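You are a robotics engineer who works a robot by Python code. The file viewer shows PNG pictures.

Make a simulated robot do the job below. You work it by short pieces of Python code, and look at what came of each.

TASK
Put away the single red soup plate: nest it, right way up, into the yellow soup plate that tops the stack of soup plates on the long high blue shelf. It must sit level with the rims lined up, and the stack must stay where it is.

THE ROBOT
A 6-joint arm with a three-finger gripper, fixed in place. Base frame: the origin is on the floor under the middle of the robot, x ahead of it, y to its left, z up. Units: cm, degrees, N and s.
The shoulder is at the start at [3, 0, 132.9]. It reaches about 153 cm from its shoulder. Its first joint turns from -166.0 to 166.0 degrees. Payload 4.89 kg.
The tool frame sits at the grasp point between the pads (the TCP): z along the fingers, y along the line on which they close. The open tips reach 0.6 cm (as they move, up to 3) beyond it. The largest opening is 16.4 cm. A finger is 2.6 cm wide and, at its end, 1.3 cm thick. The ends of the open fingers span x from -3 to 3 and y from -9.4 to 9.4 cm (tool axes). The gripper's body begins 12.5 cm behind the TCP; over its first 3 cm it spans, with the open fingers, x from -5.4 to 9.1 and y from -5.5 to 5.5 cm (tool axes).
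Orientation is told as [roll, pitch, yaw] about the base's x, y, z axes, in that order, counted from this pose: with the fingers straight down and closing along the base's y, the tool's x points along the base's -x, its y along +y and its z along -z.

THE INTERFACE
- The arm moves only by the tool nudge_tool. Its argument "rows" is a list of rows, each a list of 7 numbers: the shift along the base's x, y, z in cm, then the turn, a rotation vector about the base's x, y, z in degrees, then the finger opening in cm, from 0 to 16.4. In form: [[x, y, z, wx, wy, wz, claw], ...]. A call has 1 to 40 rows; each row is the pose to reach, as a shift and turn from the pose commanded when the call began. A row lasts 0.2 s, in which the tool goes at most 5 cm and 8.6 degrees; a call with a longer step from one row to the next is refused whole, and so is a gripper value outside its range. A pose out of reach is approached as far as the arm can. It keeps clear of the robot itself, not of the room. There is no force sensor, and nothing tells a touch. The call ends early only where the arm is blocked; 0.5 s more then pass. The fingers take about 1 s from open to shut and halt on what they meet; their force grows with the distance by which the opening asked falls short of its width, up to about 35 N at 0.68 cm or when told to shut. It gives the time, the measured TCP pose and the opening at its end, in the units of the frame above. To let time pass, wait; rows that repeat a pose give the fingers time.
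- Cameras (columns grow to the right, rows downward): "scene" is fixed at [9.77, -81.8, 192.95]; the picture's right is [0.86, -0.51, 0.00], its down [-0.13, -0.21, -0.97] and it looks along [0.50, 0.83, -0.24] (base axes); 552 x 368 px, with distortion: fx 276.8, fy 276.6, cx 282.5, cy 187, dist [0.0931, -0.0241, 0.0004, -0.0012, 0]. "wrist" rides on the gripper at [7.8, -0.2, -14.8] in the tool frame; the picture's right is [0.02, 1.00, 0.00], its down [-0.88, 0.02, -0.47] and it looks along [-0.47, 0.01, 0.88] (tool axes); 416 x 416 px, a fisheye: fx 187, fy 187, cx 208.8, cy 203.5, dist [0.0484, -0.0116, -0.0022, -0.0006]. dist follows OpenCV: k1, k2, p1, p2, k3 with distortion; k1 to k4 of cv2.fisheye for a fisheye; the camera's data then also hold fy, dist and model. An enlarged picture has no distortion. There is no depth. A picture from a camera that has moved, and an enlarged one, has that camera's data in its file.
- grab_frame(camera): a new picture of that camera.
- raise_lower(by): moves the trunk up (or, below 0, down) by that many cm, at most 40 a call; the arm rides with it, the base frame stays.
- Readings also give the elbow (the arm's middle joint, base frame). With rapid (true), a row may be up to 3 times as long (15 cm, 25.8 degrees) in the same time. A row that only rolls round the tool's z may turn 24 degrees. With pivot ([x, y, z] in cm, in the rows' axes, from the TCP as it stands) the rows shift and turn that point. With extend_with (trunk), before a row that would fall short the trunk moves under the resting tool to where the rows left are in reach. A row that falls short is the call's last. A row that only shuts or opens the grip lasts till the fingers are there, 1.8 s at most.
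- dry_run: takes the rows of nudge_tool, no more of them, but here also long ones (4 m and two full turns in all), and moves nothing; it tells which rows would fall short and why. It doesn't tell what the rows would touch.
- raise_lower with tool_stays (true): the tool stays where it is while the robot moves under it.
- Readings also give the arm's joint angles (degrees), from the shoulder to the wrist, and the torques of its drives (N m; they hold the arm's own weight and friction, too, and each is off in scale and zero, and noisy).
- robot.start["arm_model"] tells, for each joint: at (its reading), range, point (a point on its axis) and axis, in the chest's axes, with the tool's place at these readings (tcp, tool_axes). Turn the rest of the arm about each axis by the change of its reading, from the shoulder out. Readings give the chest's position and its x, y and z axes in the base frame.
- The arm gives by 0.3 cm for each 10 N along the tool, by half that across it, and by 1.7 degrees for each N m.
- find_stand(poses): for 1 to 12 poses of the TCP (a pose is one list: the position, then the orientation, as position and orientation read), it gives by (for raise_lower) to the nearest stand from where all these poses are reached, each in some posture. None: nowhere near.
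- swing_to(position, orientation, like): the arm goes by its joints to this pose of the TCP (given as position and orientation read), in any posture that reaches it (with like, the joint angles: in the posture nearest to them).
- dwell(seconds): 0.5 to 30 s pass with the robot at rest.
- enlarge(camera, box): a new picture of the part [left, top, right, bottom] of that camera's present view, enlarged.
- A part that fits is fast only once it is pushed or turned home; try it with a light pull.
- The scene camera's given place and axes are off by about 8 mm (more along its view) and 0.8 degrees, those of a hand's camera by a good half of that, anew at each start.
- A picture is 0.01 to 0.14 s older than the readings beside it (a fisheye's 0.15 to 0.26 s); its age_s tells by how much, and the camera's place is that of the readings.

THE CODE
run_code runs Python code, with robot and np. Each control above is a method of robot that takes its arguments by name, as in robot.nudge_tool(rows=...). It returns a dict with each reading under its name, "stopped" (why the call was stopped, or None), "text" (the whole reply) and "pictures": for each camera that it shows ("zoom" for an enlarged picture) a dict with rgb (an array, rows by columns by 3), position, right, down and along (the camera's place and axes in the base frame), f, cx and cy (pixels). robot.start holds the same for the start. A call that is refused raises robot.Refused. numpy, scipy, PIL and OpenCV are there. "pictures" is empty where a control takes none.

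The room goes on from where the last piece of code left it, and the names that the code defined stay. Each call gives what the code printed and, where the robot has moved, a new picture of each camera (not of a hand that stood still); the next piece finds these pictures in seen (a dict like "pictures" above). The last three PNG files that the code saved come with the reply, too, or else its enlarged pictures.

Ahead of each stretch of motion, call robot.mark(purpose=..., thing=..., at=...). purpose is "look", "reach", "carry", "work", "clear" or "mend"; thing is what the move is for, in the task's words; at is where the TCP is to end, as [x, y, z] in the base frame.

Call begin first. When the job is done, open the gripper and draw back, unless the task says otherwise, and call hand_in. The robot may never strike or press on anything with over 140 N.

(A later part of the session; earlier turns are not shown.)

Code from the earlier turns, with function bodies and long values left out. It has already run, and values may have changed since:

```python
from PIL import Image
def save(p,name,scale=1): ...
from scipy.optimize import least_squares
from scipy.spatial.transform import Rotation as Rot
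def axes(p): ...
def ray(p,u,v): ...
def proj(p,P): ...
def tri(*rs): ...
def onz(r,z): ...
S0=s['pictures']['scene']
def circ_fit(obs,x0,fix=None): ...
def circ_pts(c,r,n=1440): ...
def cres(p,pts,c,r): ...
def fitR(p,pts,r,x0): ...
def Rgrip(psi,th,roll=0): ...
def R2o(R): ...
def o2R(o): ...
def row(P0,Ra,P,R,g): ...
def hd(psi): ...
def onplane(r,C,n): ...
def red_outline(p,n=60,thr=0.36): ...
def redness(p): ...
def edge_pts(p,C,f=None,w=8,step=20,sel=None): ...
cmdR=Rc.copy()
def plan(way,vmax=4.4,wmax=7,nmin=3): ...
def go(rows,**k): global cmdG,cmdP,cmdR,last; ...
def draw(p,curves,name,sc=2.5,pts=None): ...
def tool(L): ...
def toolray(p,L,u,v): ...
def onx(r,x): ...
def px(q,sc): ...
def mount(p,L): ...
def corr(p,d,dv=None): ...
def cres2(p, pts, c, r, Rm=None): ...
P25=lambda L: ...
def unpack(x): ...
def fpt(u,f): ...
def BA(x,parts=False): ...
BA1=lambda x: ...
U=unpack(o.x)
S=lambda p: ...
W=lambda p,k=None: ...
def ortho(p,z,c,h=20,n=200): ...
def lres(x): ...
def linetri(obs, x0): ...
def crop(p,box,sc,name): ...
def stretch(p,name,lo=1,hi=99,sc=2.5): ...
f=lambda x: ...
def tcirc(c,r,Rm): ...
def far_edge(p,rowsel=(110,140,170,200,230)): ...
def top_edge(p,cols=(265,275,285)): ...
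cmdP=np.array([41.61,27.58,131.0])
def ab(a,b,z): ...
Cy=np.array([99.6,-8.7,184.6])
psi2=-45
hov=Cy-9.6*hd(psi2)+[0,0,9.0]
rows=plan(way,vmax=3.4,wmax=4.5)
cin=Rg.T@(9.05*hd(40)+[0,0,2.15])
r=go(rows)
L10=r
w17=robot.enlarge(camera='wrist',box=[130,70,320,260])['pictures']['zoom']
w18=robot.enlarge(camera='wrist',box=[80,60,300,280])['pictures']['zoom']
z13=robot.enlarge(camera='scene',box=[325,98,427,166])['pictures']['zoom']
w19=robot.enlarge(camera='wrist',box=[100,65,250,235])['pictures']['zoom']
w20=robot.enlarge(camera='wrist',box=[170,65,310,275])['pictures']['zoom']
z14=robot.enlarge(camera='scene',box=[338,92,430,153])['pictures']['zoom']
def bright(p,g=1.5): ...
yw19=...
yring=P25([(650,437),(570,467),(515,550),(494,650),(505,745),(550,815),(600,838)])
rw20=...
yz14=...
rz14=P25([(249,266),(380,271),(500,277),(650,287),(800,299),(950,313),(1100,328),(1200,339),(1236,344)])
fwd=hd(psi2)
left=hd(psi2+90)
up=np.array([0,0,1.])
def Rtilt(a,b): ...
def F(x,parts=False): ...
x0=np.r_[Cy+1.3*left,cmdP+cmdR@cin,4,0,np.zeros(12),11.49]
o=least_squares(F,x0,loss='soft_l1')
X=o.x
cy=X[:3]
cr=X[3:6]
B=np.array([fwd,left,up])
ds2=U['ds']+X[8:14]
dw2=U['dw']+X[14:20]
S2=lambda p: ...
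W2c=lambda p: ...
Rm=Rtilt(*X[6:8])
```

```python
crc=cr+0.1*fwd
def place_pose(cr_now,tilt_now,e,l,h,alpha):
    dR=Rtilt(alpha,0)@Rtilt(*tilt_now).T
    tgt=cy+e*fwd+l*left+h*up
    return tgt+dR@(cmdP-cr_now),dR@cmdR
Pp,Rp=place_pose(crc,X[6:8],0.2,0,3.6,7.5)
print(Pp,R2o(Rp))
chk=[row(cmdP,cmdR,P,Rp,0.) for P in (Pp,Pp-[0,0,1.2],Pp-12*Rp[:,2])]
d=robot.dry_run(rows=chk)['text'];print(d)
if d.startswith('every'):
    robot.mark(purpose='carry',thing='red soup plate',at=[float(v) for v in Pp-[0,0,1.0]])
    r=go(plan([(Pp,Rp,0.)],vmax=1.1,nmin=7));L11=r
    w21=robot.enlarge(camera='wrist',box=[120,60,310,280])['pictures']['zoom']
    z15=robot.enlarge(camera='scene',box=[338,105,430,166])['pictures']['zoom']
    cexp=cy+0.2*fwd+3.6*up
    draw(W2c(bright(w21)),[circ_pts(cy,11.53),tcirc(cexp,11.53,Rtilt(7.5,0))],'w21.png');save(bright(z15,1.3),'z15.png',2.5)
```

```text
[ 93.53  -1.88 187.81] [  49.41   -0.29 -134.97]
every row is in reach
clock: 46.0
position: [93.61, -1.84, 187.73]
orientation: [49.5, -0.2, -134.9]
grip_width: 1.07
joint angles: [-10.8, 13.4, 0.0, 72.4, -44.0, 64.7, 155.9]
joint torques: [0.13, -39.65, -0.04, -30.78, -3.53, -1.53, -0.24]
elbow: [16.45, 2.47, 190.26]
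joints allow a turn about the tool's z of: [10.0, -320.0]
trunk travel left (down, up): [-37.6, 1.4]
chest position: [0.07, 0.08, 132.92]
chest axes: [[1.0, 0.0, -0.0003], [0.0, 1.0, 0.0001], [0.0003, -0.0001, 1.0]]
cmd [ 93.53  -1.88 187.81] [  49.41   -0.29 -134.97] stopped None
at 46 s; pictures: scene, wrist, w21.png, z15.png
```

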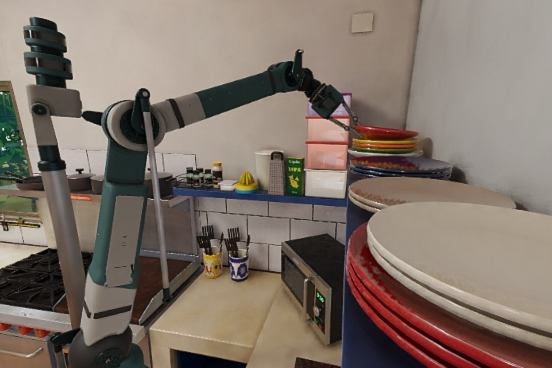

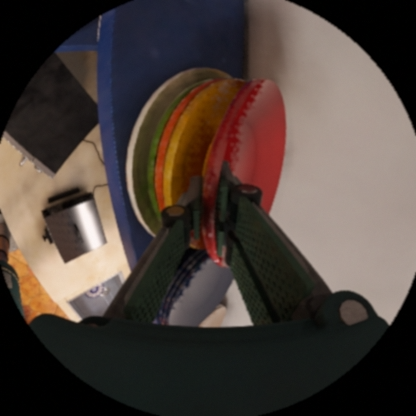

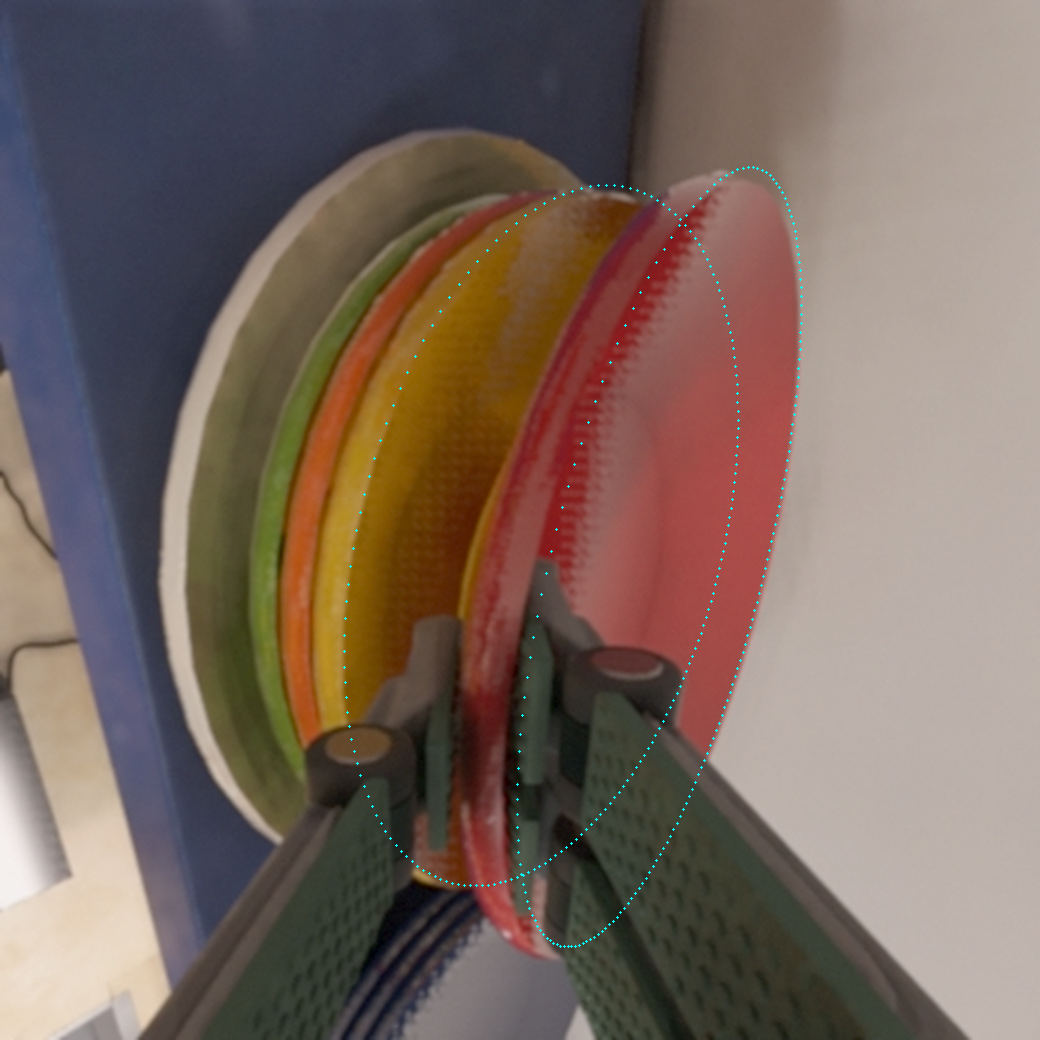

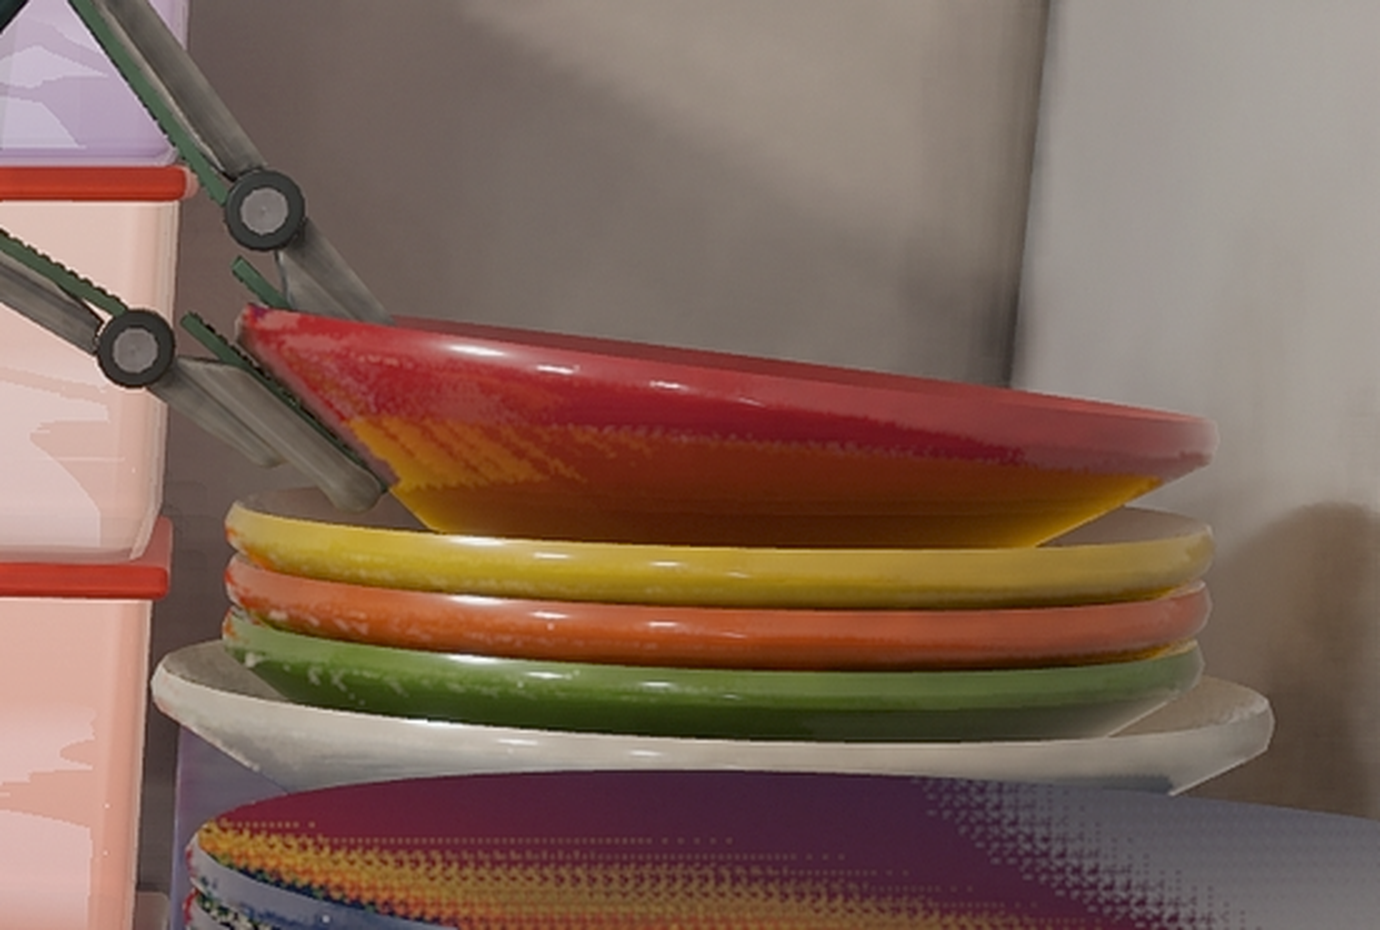

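```python
yw21=P25([(600,195),(540,212),(470,265),(410,350),(372,450),(350,560),(344,660),(347,715),(440,884),(480,887)])
rw21=P25([(745,174),(775,195),(795,250),(801,330),(795,430),(778,540),(752,640),(715,750),(670,218),(620,305),(575,420),(540,550),(508,760),(505,850),(520,930)])
yz15=P25([(238,503),(290,491),(1150,510),(1203,523),(340,524),(480,535),(650,544),(800,548),(950,549),(1100,544),(1180,536)])
rz15=P25([(247,305),(300,308),(450,319),(600,335),(750,353),(900,371),(1050,391),(1150,406),(1212,421),(380,325),(600,356),(800,382),(1000,404)])
def F2(x,parts=False):
    cy_=x[0:3];cr_=x[3:6];Rm=Rtilt(*x[6:8]);R=11.53
    sc=corr(z15,ds2+x[8:14]);wc=corr(w21,dw2,x[14:17])
    r=dict(yw=cres2(wc,yw21,cy_,R)/.8,rw=cres2(wc,rw21,cr_,R,Rm)/.8,yz=cres2(sc,yz15,cy_,R)/.5,rz=cres2(sc,rz15,cr_,R,Rm)/.6,ps=x[8:14]/[.2,.2,.2,.1,.1,.1],pw=x[14:17]/.2,py=(cy_-cy)/.15)
    return r if parts else np.concatenate(list(r.values()))
o=least_squares(F2,np.r_[cy,cexp,7.5,0,np.zeros(9)],loss='soft_l1');X2=o.x;print(X2)
for k,v in F2(X2,True).items():print(k,v)
print('red - yellow',B@(X2[3:6]-X2[:3]),'tilt',X2[6:8])
sc=corr(z15,ds2+X2[8:14])
for nm,q,off in [('crestN',(247,305),0),('underN',(243,346),0),('underF',(1208,461),0),('crestF',(1212,421),0),('wallF',(1040,546),0),('wallN',(438,531),0),('y crestN',(238,503),0),('y crestF',(1203,523),0),('tip pad',(389,487),-1.3),('tip back',(355,513),-1.3),('rib end',(272,467),-.7),('rib0',(150,388),-.7)]:
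    Xp=onplane(ray(sc,*px(q,2.5)),X2[:3]+off*left,left);print(nm,(B@(Xp-X2[:3]))[[0,2]])
```

```text
[100.27  -8.09 185.01 100.17  -8.05 188.78   6.32  -0.2    0.     0.03  -0.02   0.    -0.01  -0.     0.06   0.08   0.09]
yw [-1.35 -0.46  2.36  3.68  1.7  -0.63 -1.55 -1.33  1.04  0.04]
rw [ 0.23 -0.78 -0.68 -0.69 -0.27  0.59  0.35  0.78  3.18  1.48 -0.27 -2.26 -3.11 -1.28  1.22]
yz [-0.26 -1.84 -0.39 -0.51 -0.58 -1.1  -0.47 -0.19  0.37  0.09 -0.08]
rz [ 1.55 -2.1   0.02  0.35  0.16  0.68  0.77  0.66  0.65 -1.12 -0.15  0.89  0.62]
ps [ 0.01  0.17 -0.1   0.04 -0.07 -0.04]
pw [0.29 0.41 0.43]
py [-0.34 -0.09 -0.15]
red - yellow [-0.09 -0.04  3.78] tilt [ 6.32 -0.2 ]
crestN [-11.59   5.01]
underN [-11.63   3.98]
underF [11.65  1.43]
crestF [11.63  2.4 ]
wallF [ 8.   -0.72]
wallN [-6.46 -0.64]
y crestN [-11.51  -0.02]
y crestF [11.7  -0.08]
tip pad [-7.81  0.54]
tip back [-8.6  -0.13]
rib end [-10.72   0.96]
rib0 [-13.89   2.92]
at 46 s; pictures: none, as the robot has not moved
```

```python
cy=X2[:3].copy()
Pf,Rf=place_pose(X2[3:6]+0.03*fwd,X2[6:8],0.2,0,2.6,7.6)
print(Pf-cmdP,R2o(Rf))
robot.mark(purpose='carry',thing='red soup plate',at=[float(v) for v in Pf])
rows=plan([(Pf,Rf,0.)],vmax=0.4,nmin=5)
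rows+=[rows[-1][:6]+[1.85]]
r=go(rows);L12=r
w22=robot.enlarge(camera='wrist',box=[120,60,310,280])['pictures']['zoom']
z16=robot.enlarge(camera='scene',box=[338,105,430,166])['pictures']['zoom']
save(bright(w22),'w22.png',2.5);save(bright(z16,1.3),'z16.png',2.5)
```

```text
[ 0.2  -0.14 -0.98] [  48.13   -0.09 -134.98]
clock: 47.7
position: [93.8, -1.96, 186.97]
orientation: [47.9, 0.0, -134.8]
grip_width: 1.76
joint angles: [-10.2, 13.9, 0.0, 72.5, -42.2, 64.9, 154.8]
joint torques: [-1.71, -39.77, 0.06, -25.26, -1.04, -0.17, -0.19]
elbow: [16.94, 2.33, 190.59]
joints allow a turn about the tool's z of: [10.0, -320.0]
trunk travel left (down, up): [-37.6, 1.4]
chest position: [0.03, 0.08, 132.93]
chest axes: [[1.0, 0.0, 0.0], [0.0, 1.0, 0.0001], [0.0, -0.0001, 1.0]]
cmd [ 93.74  -2.02 186.84] [  48.13   -0.09 -134.98] stopped None
at 48 s; pictures: scene, wrist, w22.png, z16.png
```

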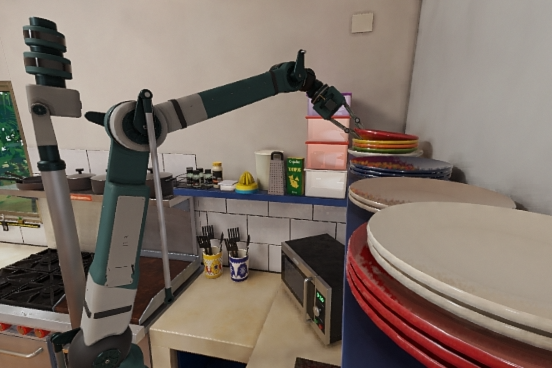

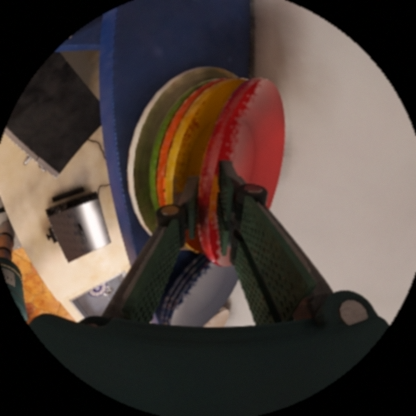

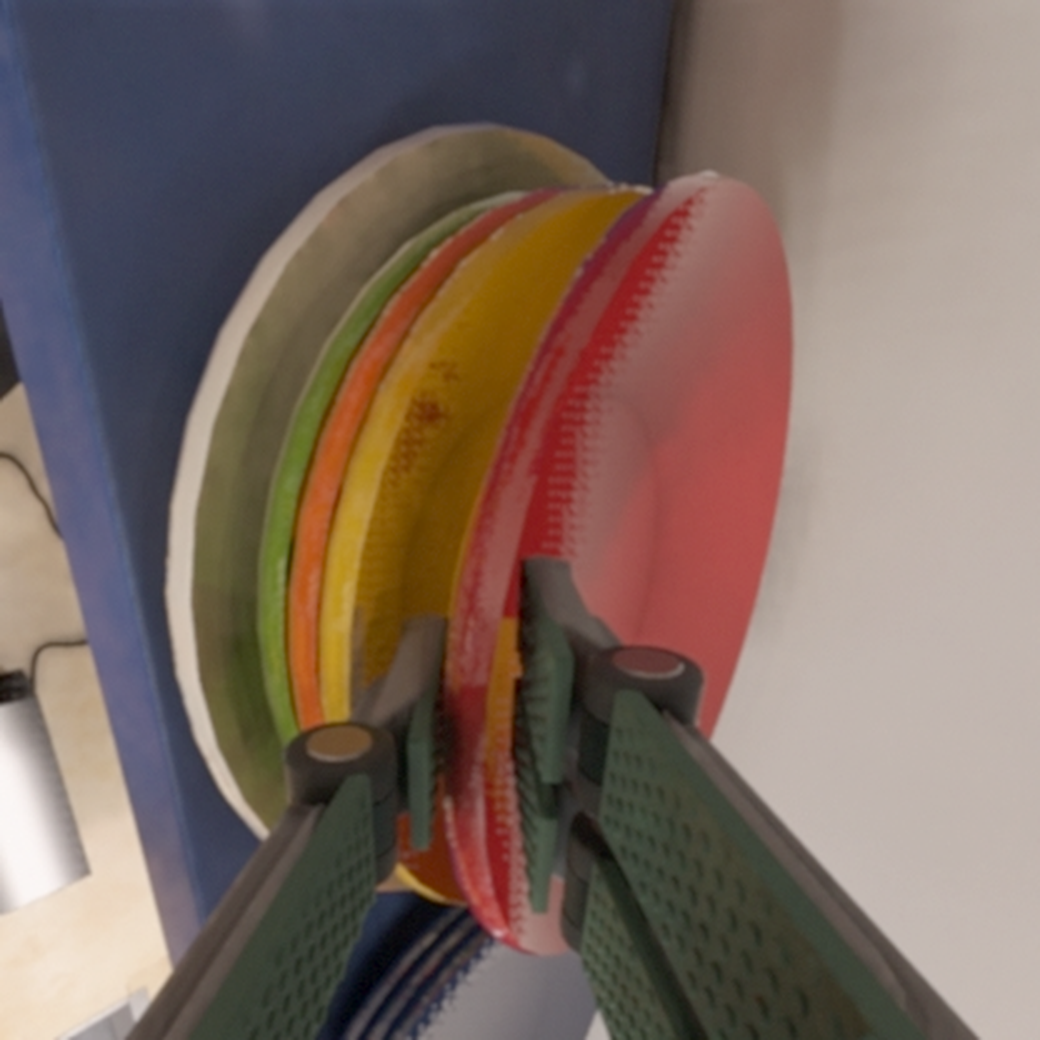

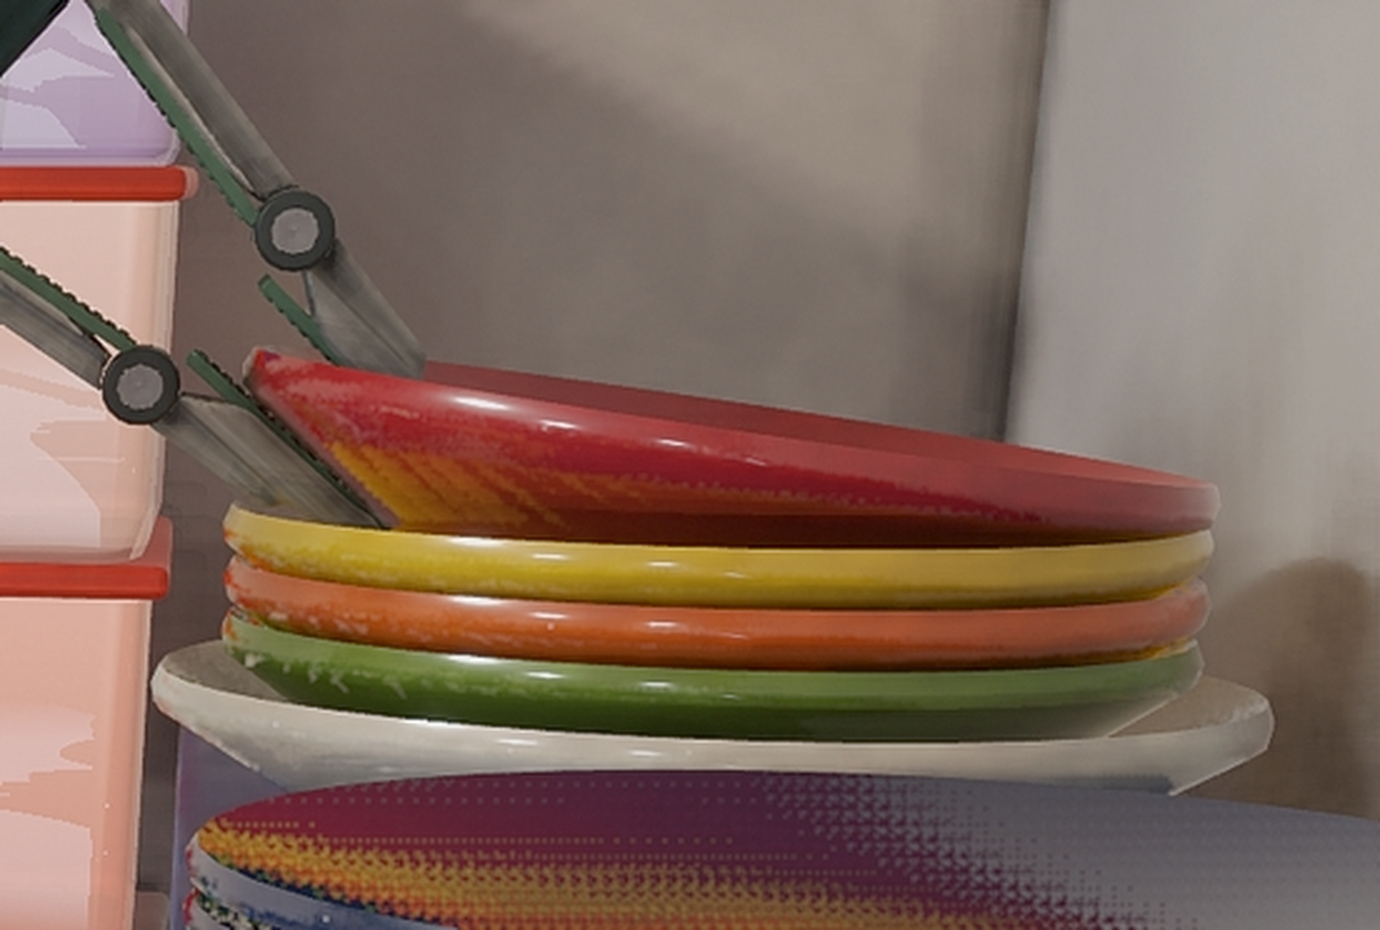

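```python
sl=np.radians(36.5);outd=-np.cos(sl)*fwd+np.sin(sl)*up;nrm=np.sin(sl)*fwd+np.cos(sl)*up
P0=cmdP.copy()
way=[(P0+0.4*outd+0.2*nrm,cmdR,1.85),(P0+2.5*outd+0.17*nrm,cmdR,1.85),(P0+7.5*outd+0.0*nrm,cmdR,1.85)]
rows=plan(way,vmax=0.8);print(len(rows))
robot.mark(purpose='clear',thing='red soup plate',at=[float(v) for v in way[-1][0]])
r=go(rows);L13=r
w23=robot.enlarge(camera='wrist',box=[120,60,310,280])['pictures']['zoom']
z17=robot.enlarge(camera='scene',box=[338,105,430,166])['pictures']['zoom']
save(bright(w23),'w23.png',2.5);save(bright(z17,1.3),'z17.png',2.5)
```

```text
13
clock: 50.8
position: [89.51, 2.41, 191.24]
orientation: [48.1, -0.1, -134.8]
grip_width: 1.88
joint angles: [-14.2, 12.0, 0.0, 68.3, -43.7, 67.5, 158.2]
joint torques: [0.08, -36.52, 0.09, -27.03, -2.04, -0.67, -0.24]
elbow: [14.82, 3.04, 190.8]
joints allow a turn about the tool's z of: [10.0, -330.0]
trunk travel left (down, up): [-37.6, 1.4]
chest position: [0.03, 0.08, 132.92]
chest axes: [[1.0, 0.0, 0.0], [0.0, 1.0, 0.0001], [0.0, -0.0001, 1.0]]
cmd [ 89.47   2.24 191.3 ] [  48.13   -0.09 -134.98] stopped None
at 51 s; pictures: scene, wrist, w23.png, z17.png
```

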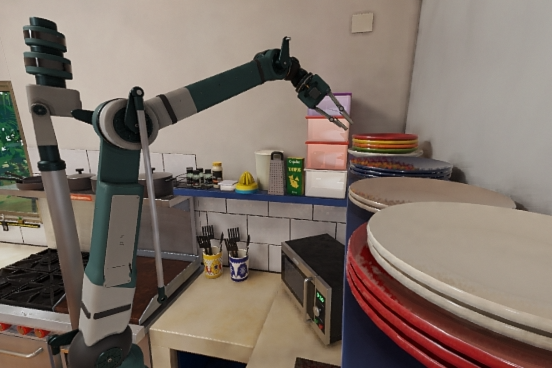

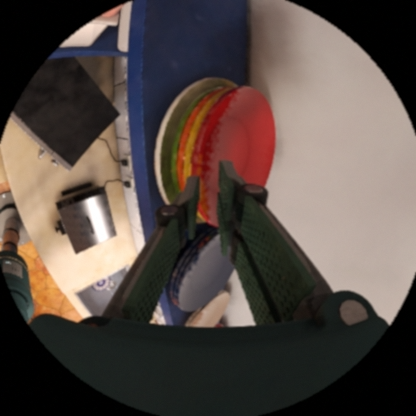

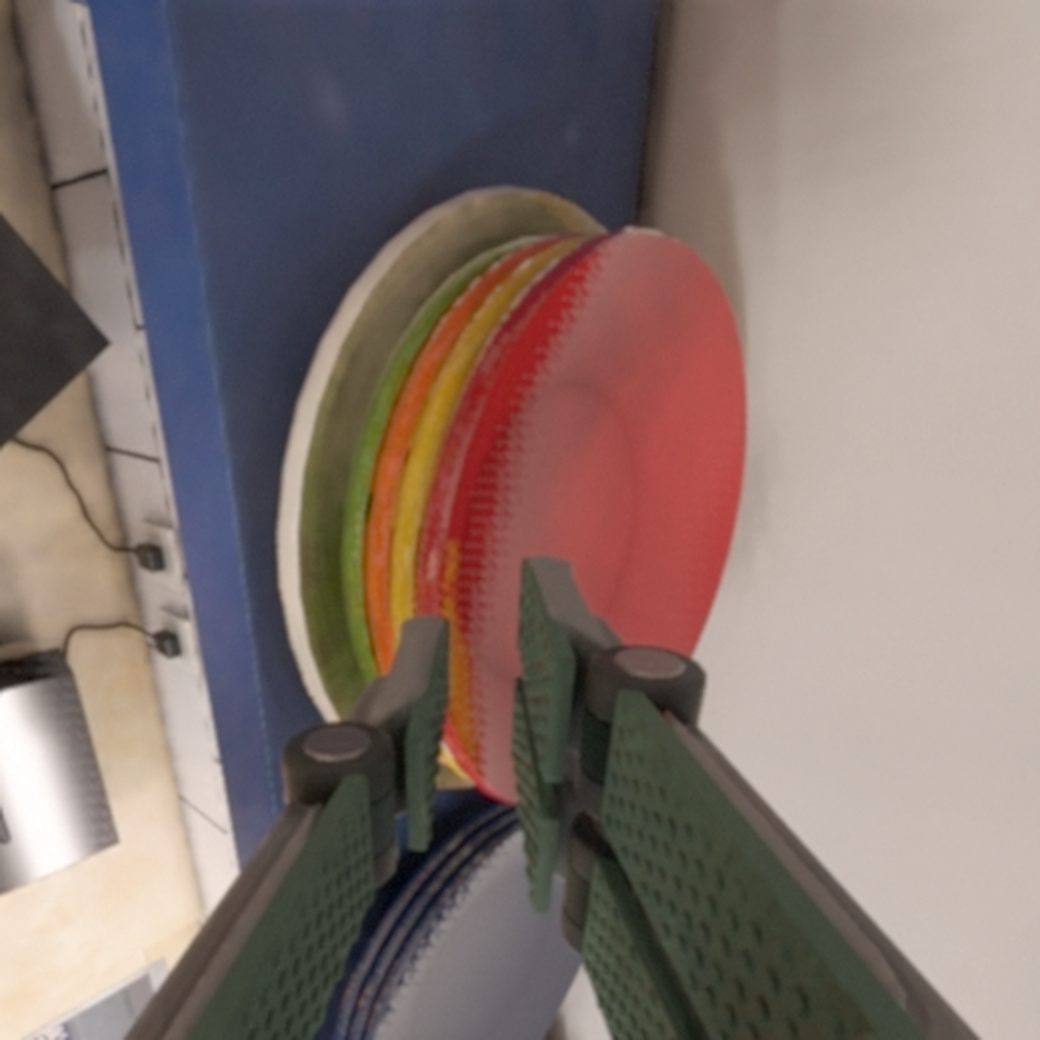

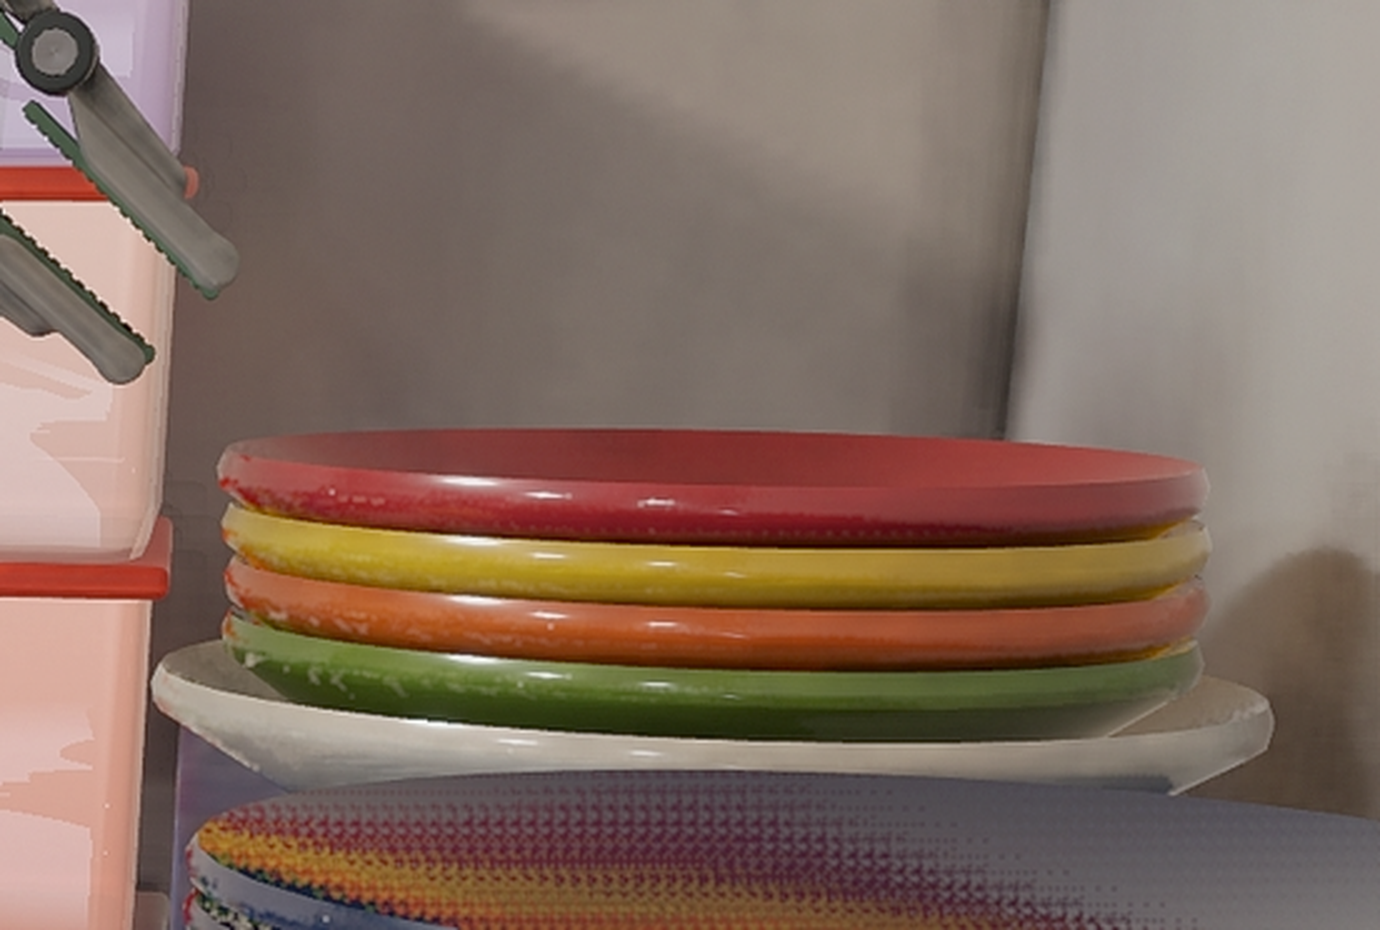

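```python
rz17=P25([(232,446),(300,436),(450,430),(600,429),(800,432),(1000,441),(1130,453),(1200,467),(340,464),(480,475),(650,483),(800,487),(950,487),(1100,483),(1170,477)])
yz17=P25([(238,503),(340,524),(480,535),(650,544),(800,548),(950,549),(1100,544),(1180,536),(1203,523)])
rw23=P25([(645,231),(690,250),(725,300),(744,370),(746,450),(736,540),(715,620),(695,660),(570,270),(510,350),(465,460),(441,580),(470,770)])
sc=corr(z17,ds2+X2[8:14])
o=least_squares(lambda x:np.r_[cres2(sc,rz17,x[:3],11.53,Rtilt(*x[3:5]))/.5,cres2(corr(w23,dw2,x[5:8]),rw23,x[:3],11.53,Rtilt(*x[3:5]))/.8,x[5:8]/.15],np.r_[cy+1.4*up,0,0,0,0,0],loss='soft_l1')
print('red - yellow',B@(o.x[:3]-cy),'tilt',o.x[3:5],'rms',o.fun.std());print('yellow residual px',cres2(sc,yz17,cy,11.53))
back=cmdP-20*fwd+4*up;Rb=Rgrip(-30,42)
rows=plan([(cmdP-6*fwd+3*up,Rgrip(-42,42),2.5),(back,Rb,12.)],vmax=3.2);print(len(rows),robot.dry_run(rows=rows)['text'])
```

```text
red - yellow [-0.24  0.11  1.39] tilt [ 0.09 -0.03] rms 0.8668233420571277
yellow residual px [-0.13 -0.29 -0.55 -0.23 -0.09  0.18  0.05 -0.04 -0.26]
10 every row is in reach
at 51 s; pictures: scene, wrist
```

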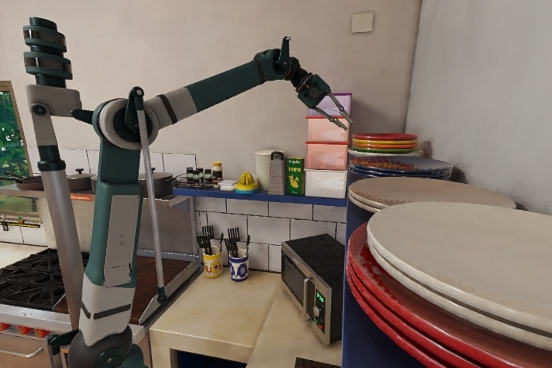

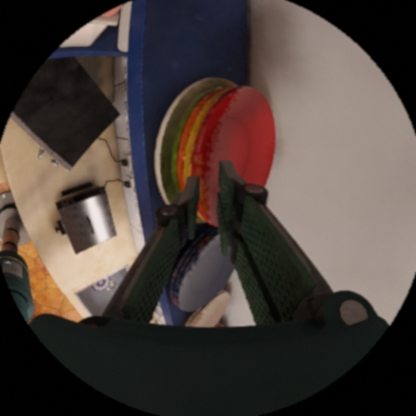

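```python
rows=plan([(cmdP-6*fwd+3*up,Rgrip(-42,42),2.5),(back,Rb,16.4)],vmax=3.0)
robot.mark(purpose='clear',thing='red soup plate',at=[float(v) for v in back])
r=go(rows)
z18=robot.enlarge(camera='scene',box=[338,105,430,166])['pictures']['zoom']
save(bright(z18,1.3),'z18.png',2)
sE=robot.grab_frame(camera='scene')['pictures']['scene']
Image.fromarray(np.vstack([S0['rgb'],sE['rgb']])).resize((1104,1472),Image.LANCZOS).save('cmp.png')
```

```text
clock: 53.1
position: [75.48, 16.61, 195.15]
orientation: [48.3, 0.0, -120.3]
grip_width: 16.32
joint angles: [-27.5, 0.3, 0.0, 65.3, -43.4, 66.7, 157.2]
joint torques: [0.49, -26.35, 0.03, -26.65, -2.16, -0.66, -0.24]
elbow: [2.91, 0.04, 192.11]
joints allow a turn about the tool's z of: [10.0, -330.0]
trunk travel left (down, up): [-37.6, 1.4]
chest position: [0.03, 0.11, 132.92]
chest axes: [[1.0, 0.0, 0.0], [0.0, 1.0, -0.0002], [0.0, 0.0002, 1.0]]
cmd [ 75.33  16.38 195.3 ] [  48.    0. -120.] stopped None
at 53 s; pictures: scene, wrist, z18.png, cmp.png
```

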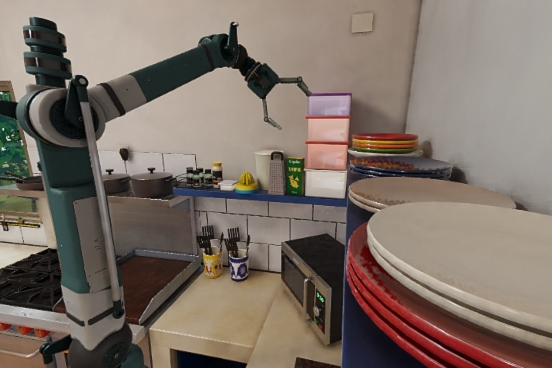

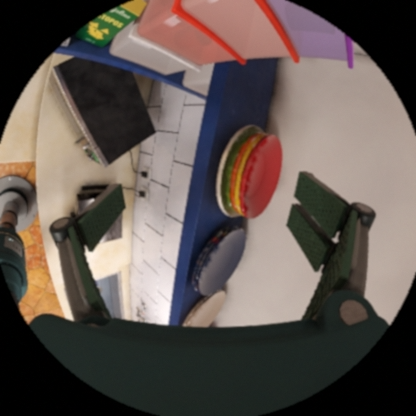

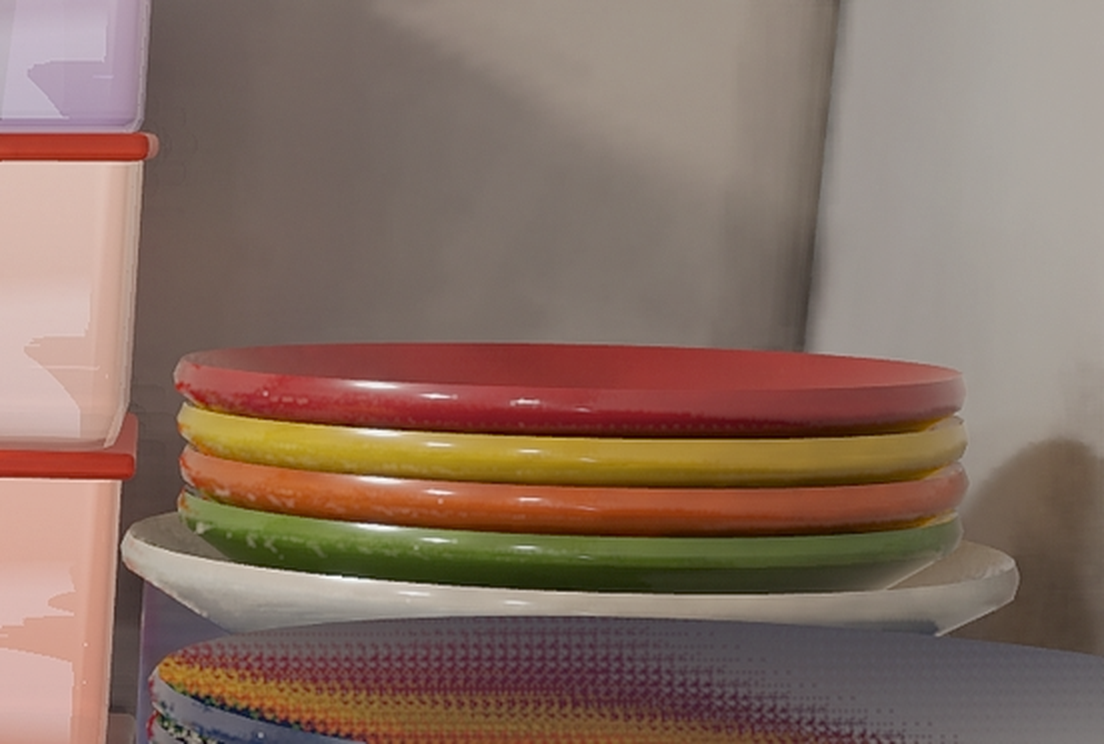

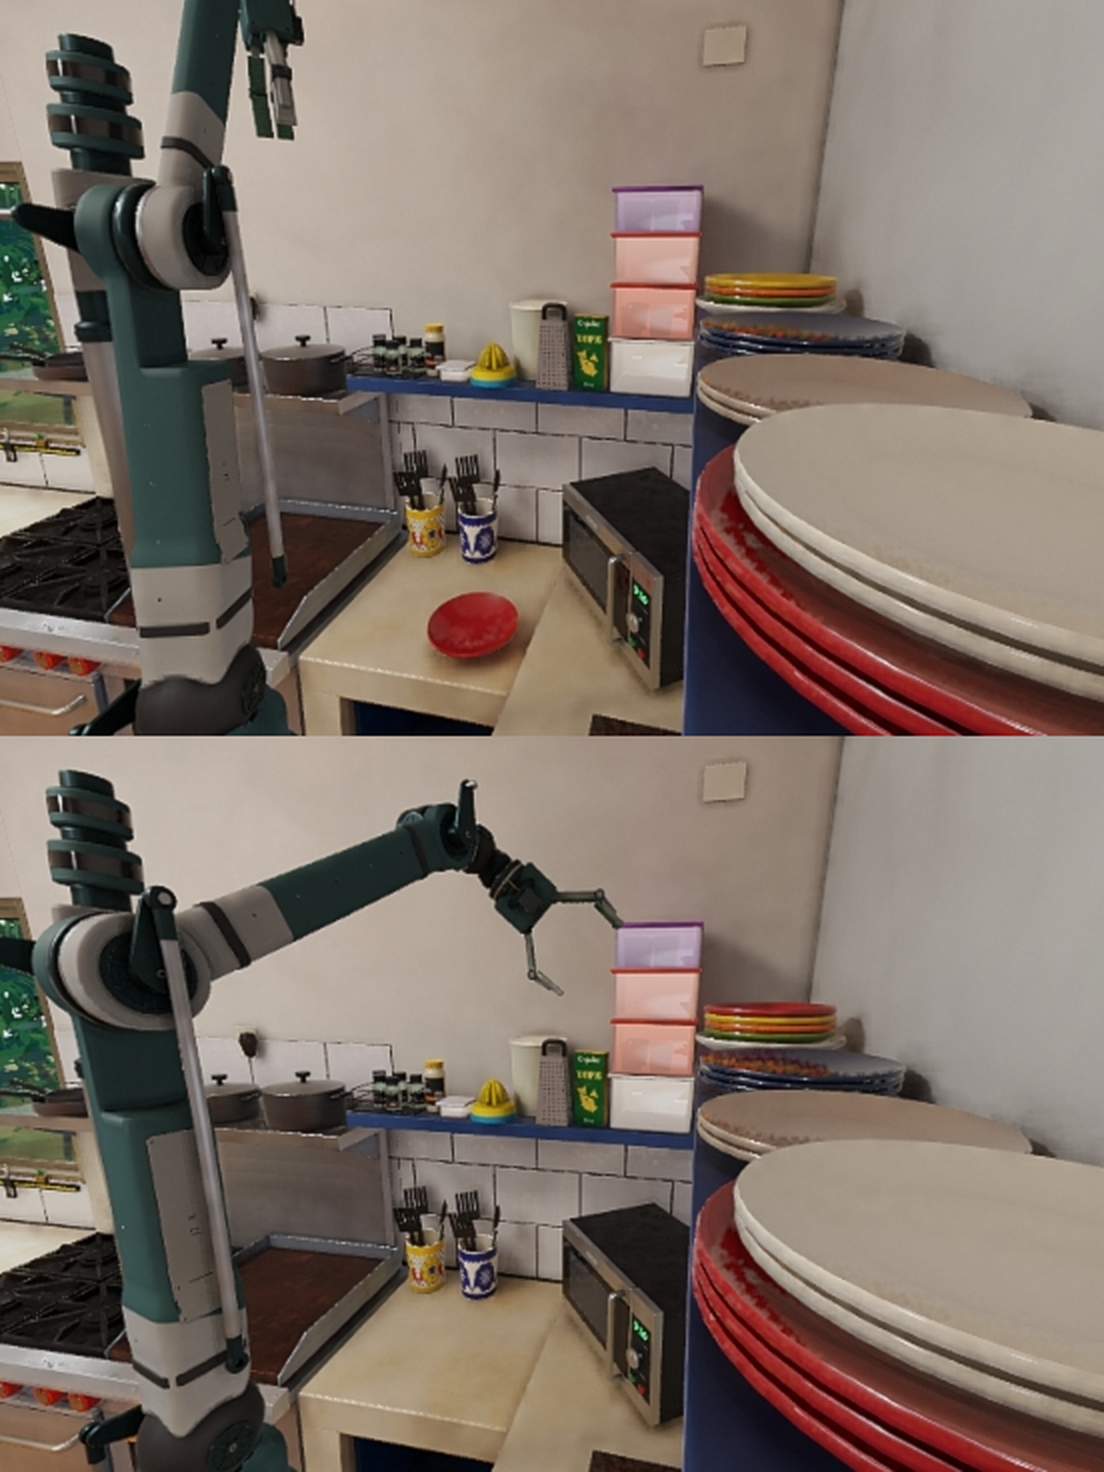

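Request:
hand_in()

```text
Handed in.
```

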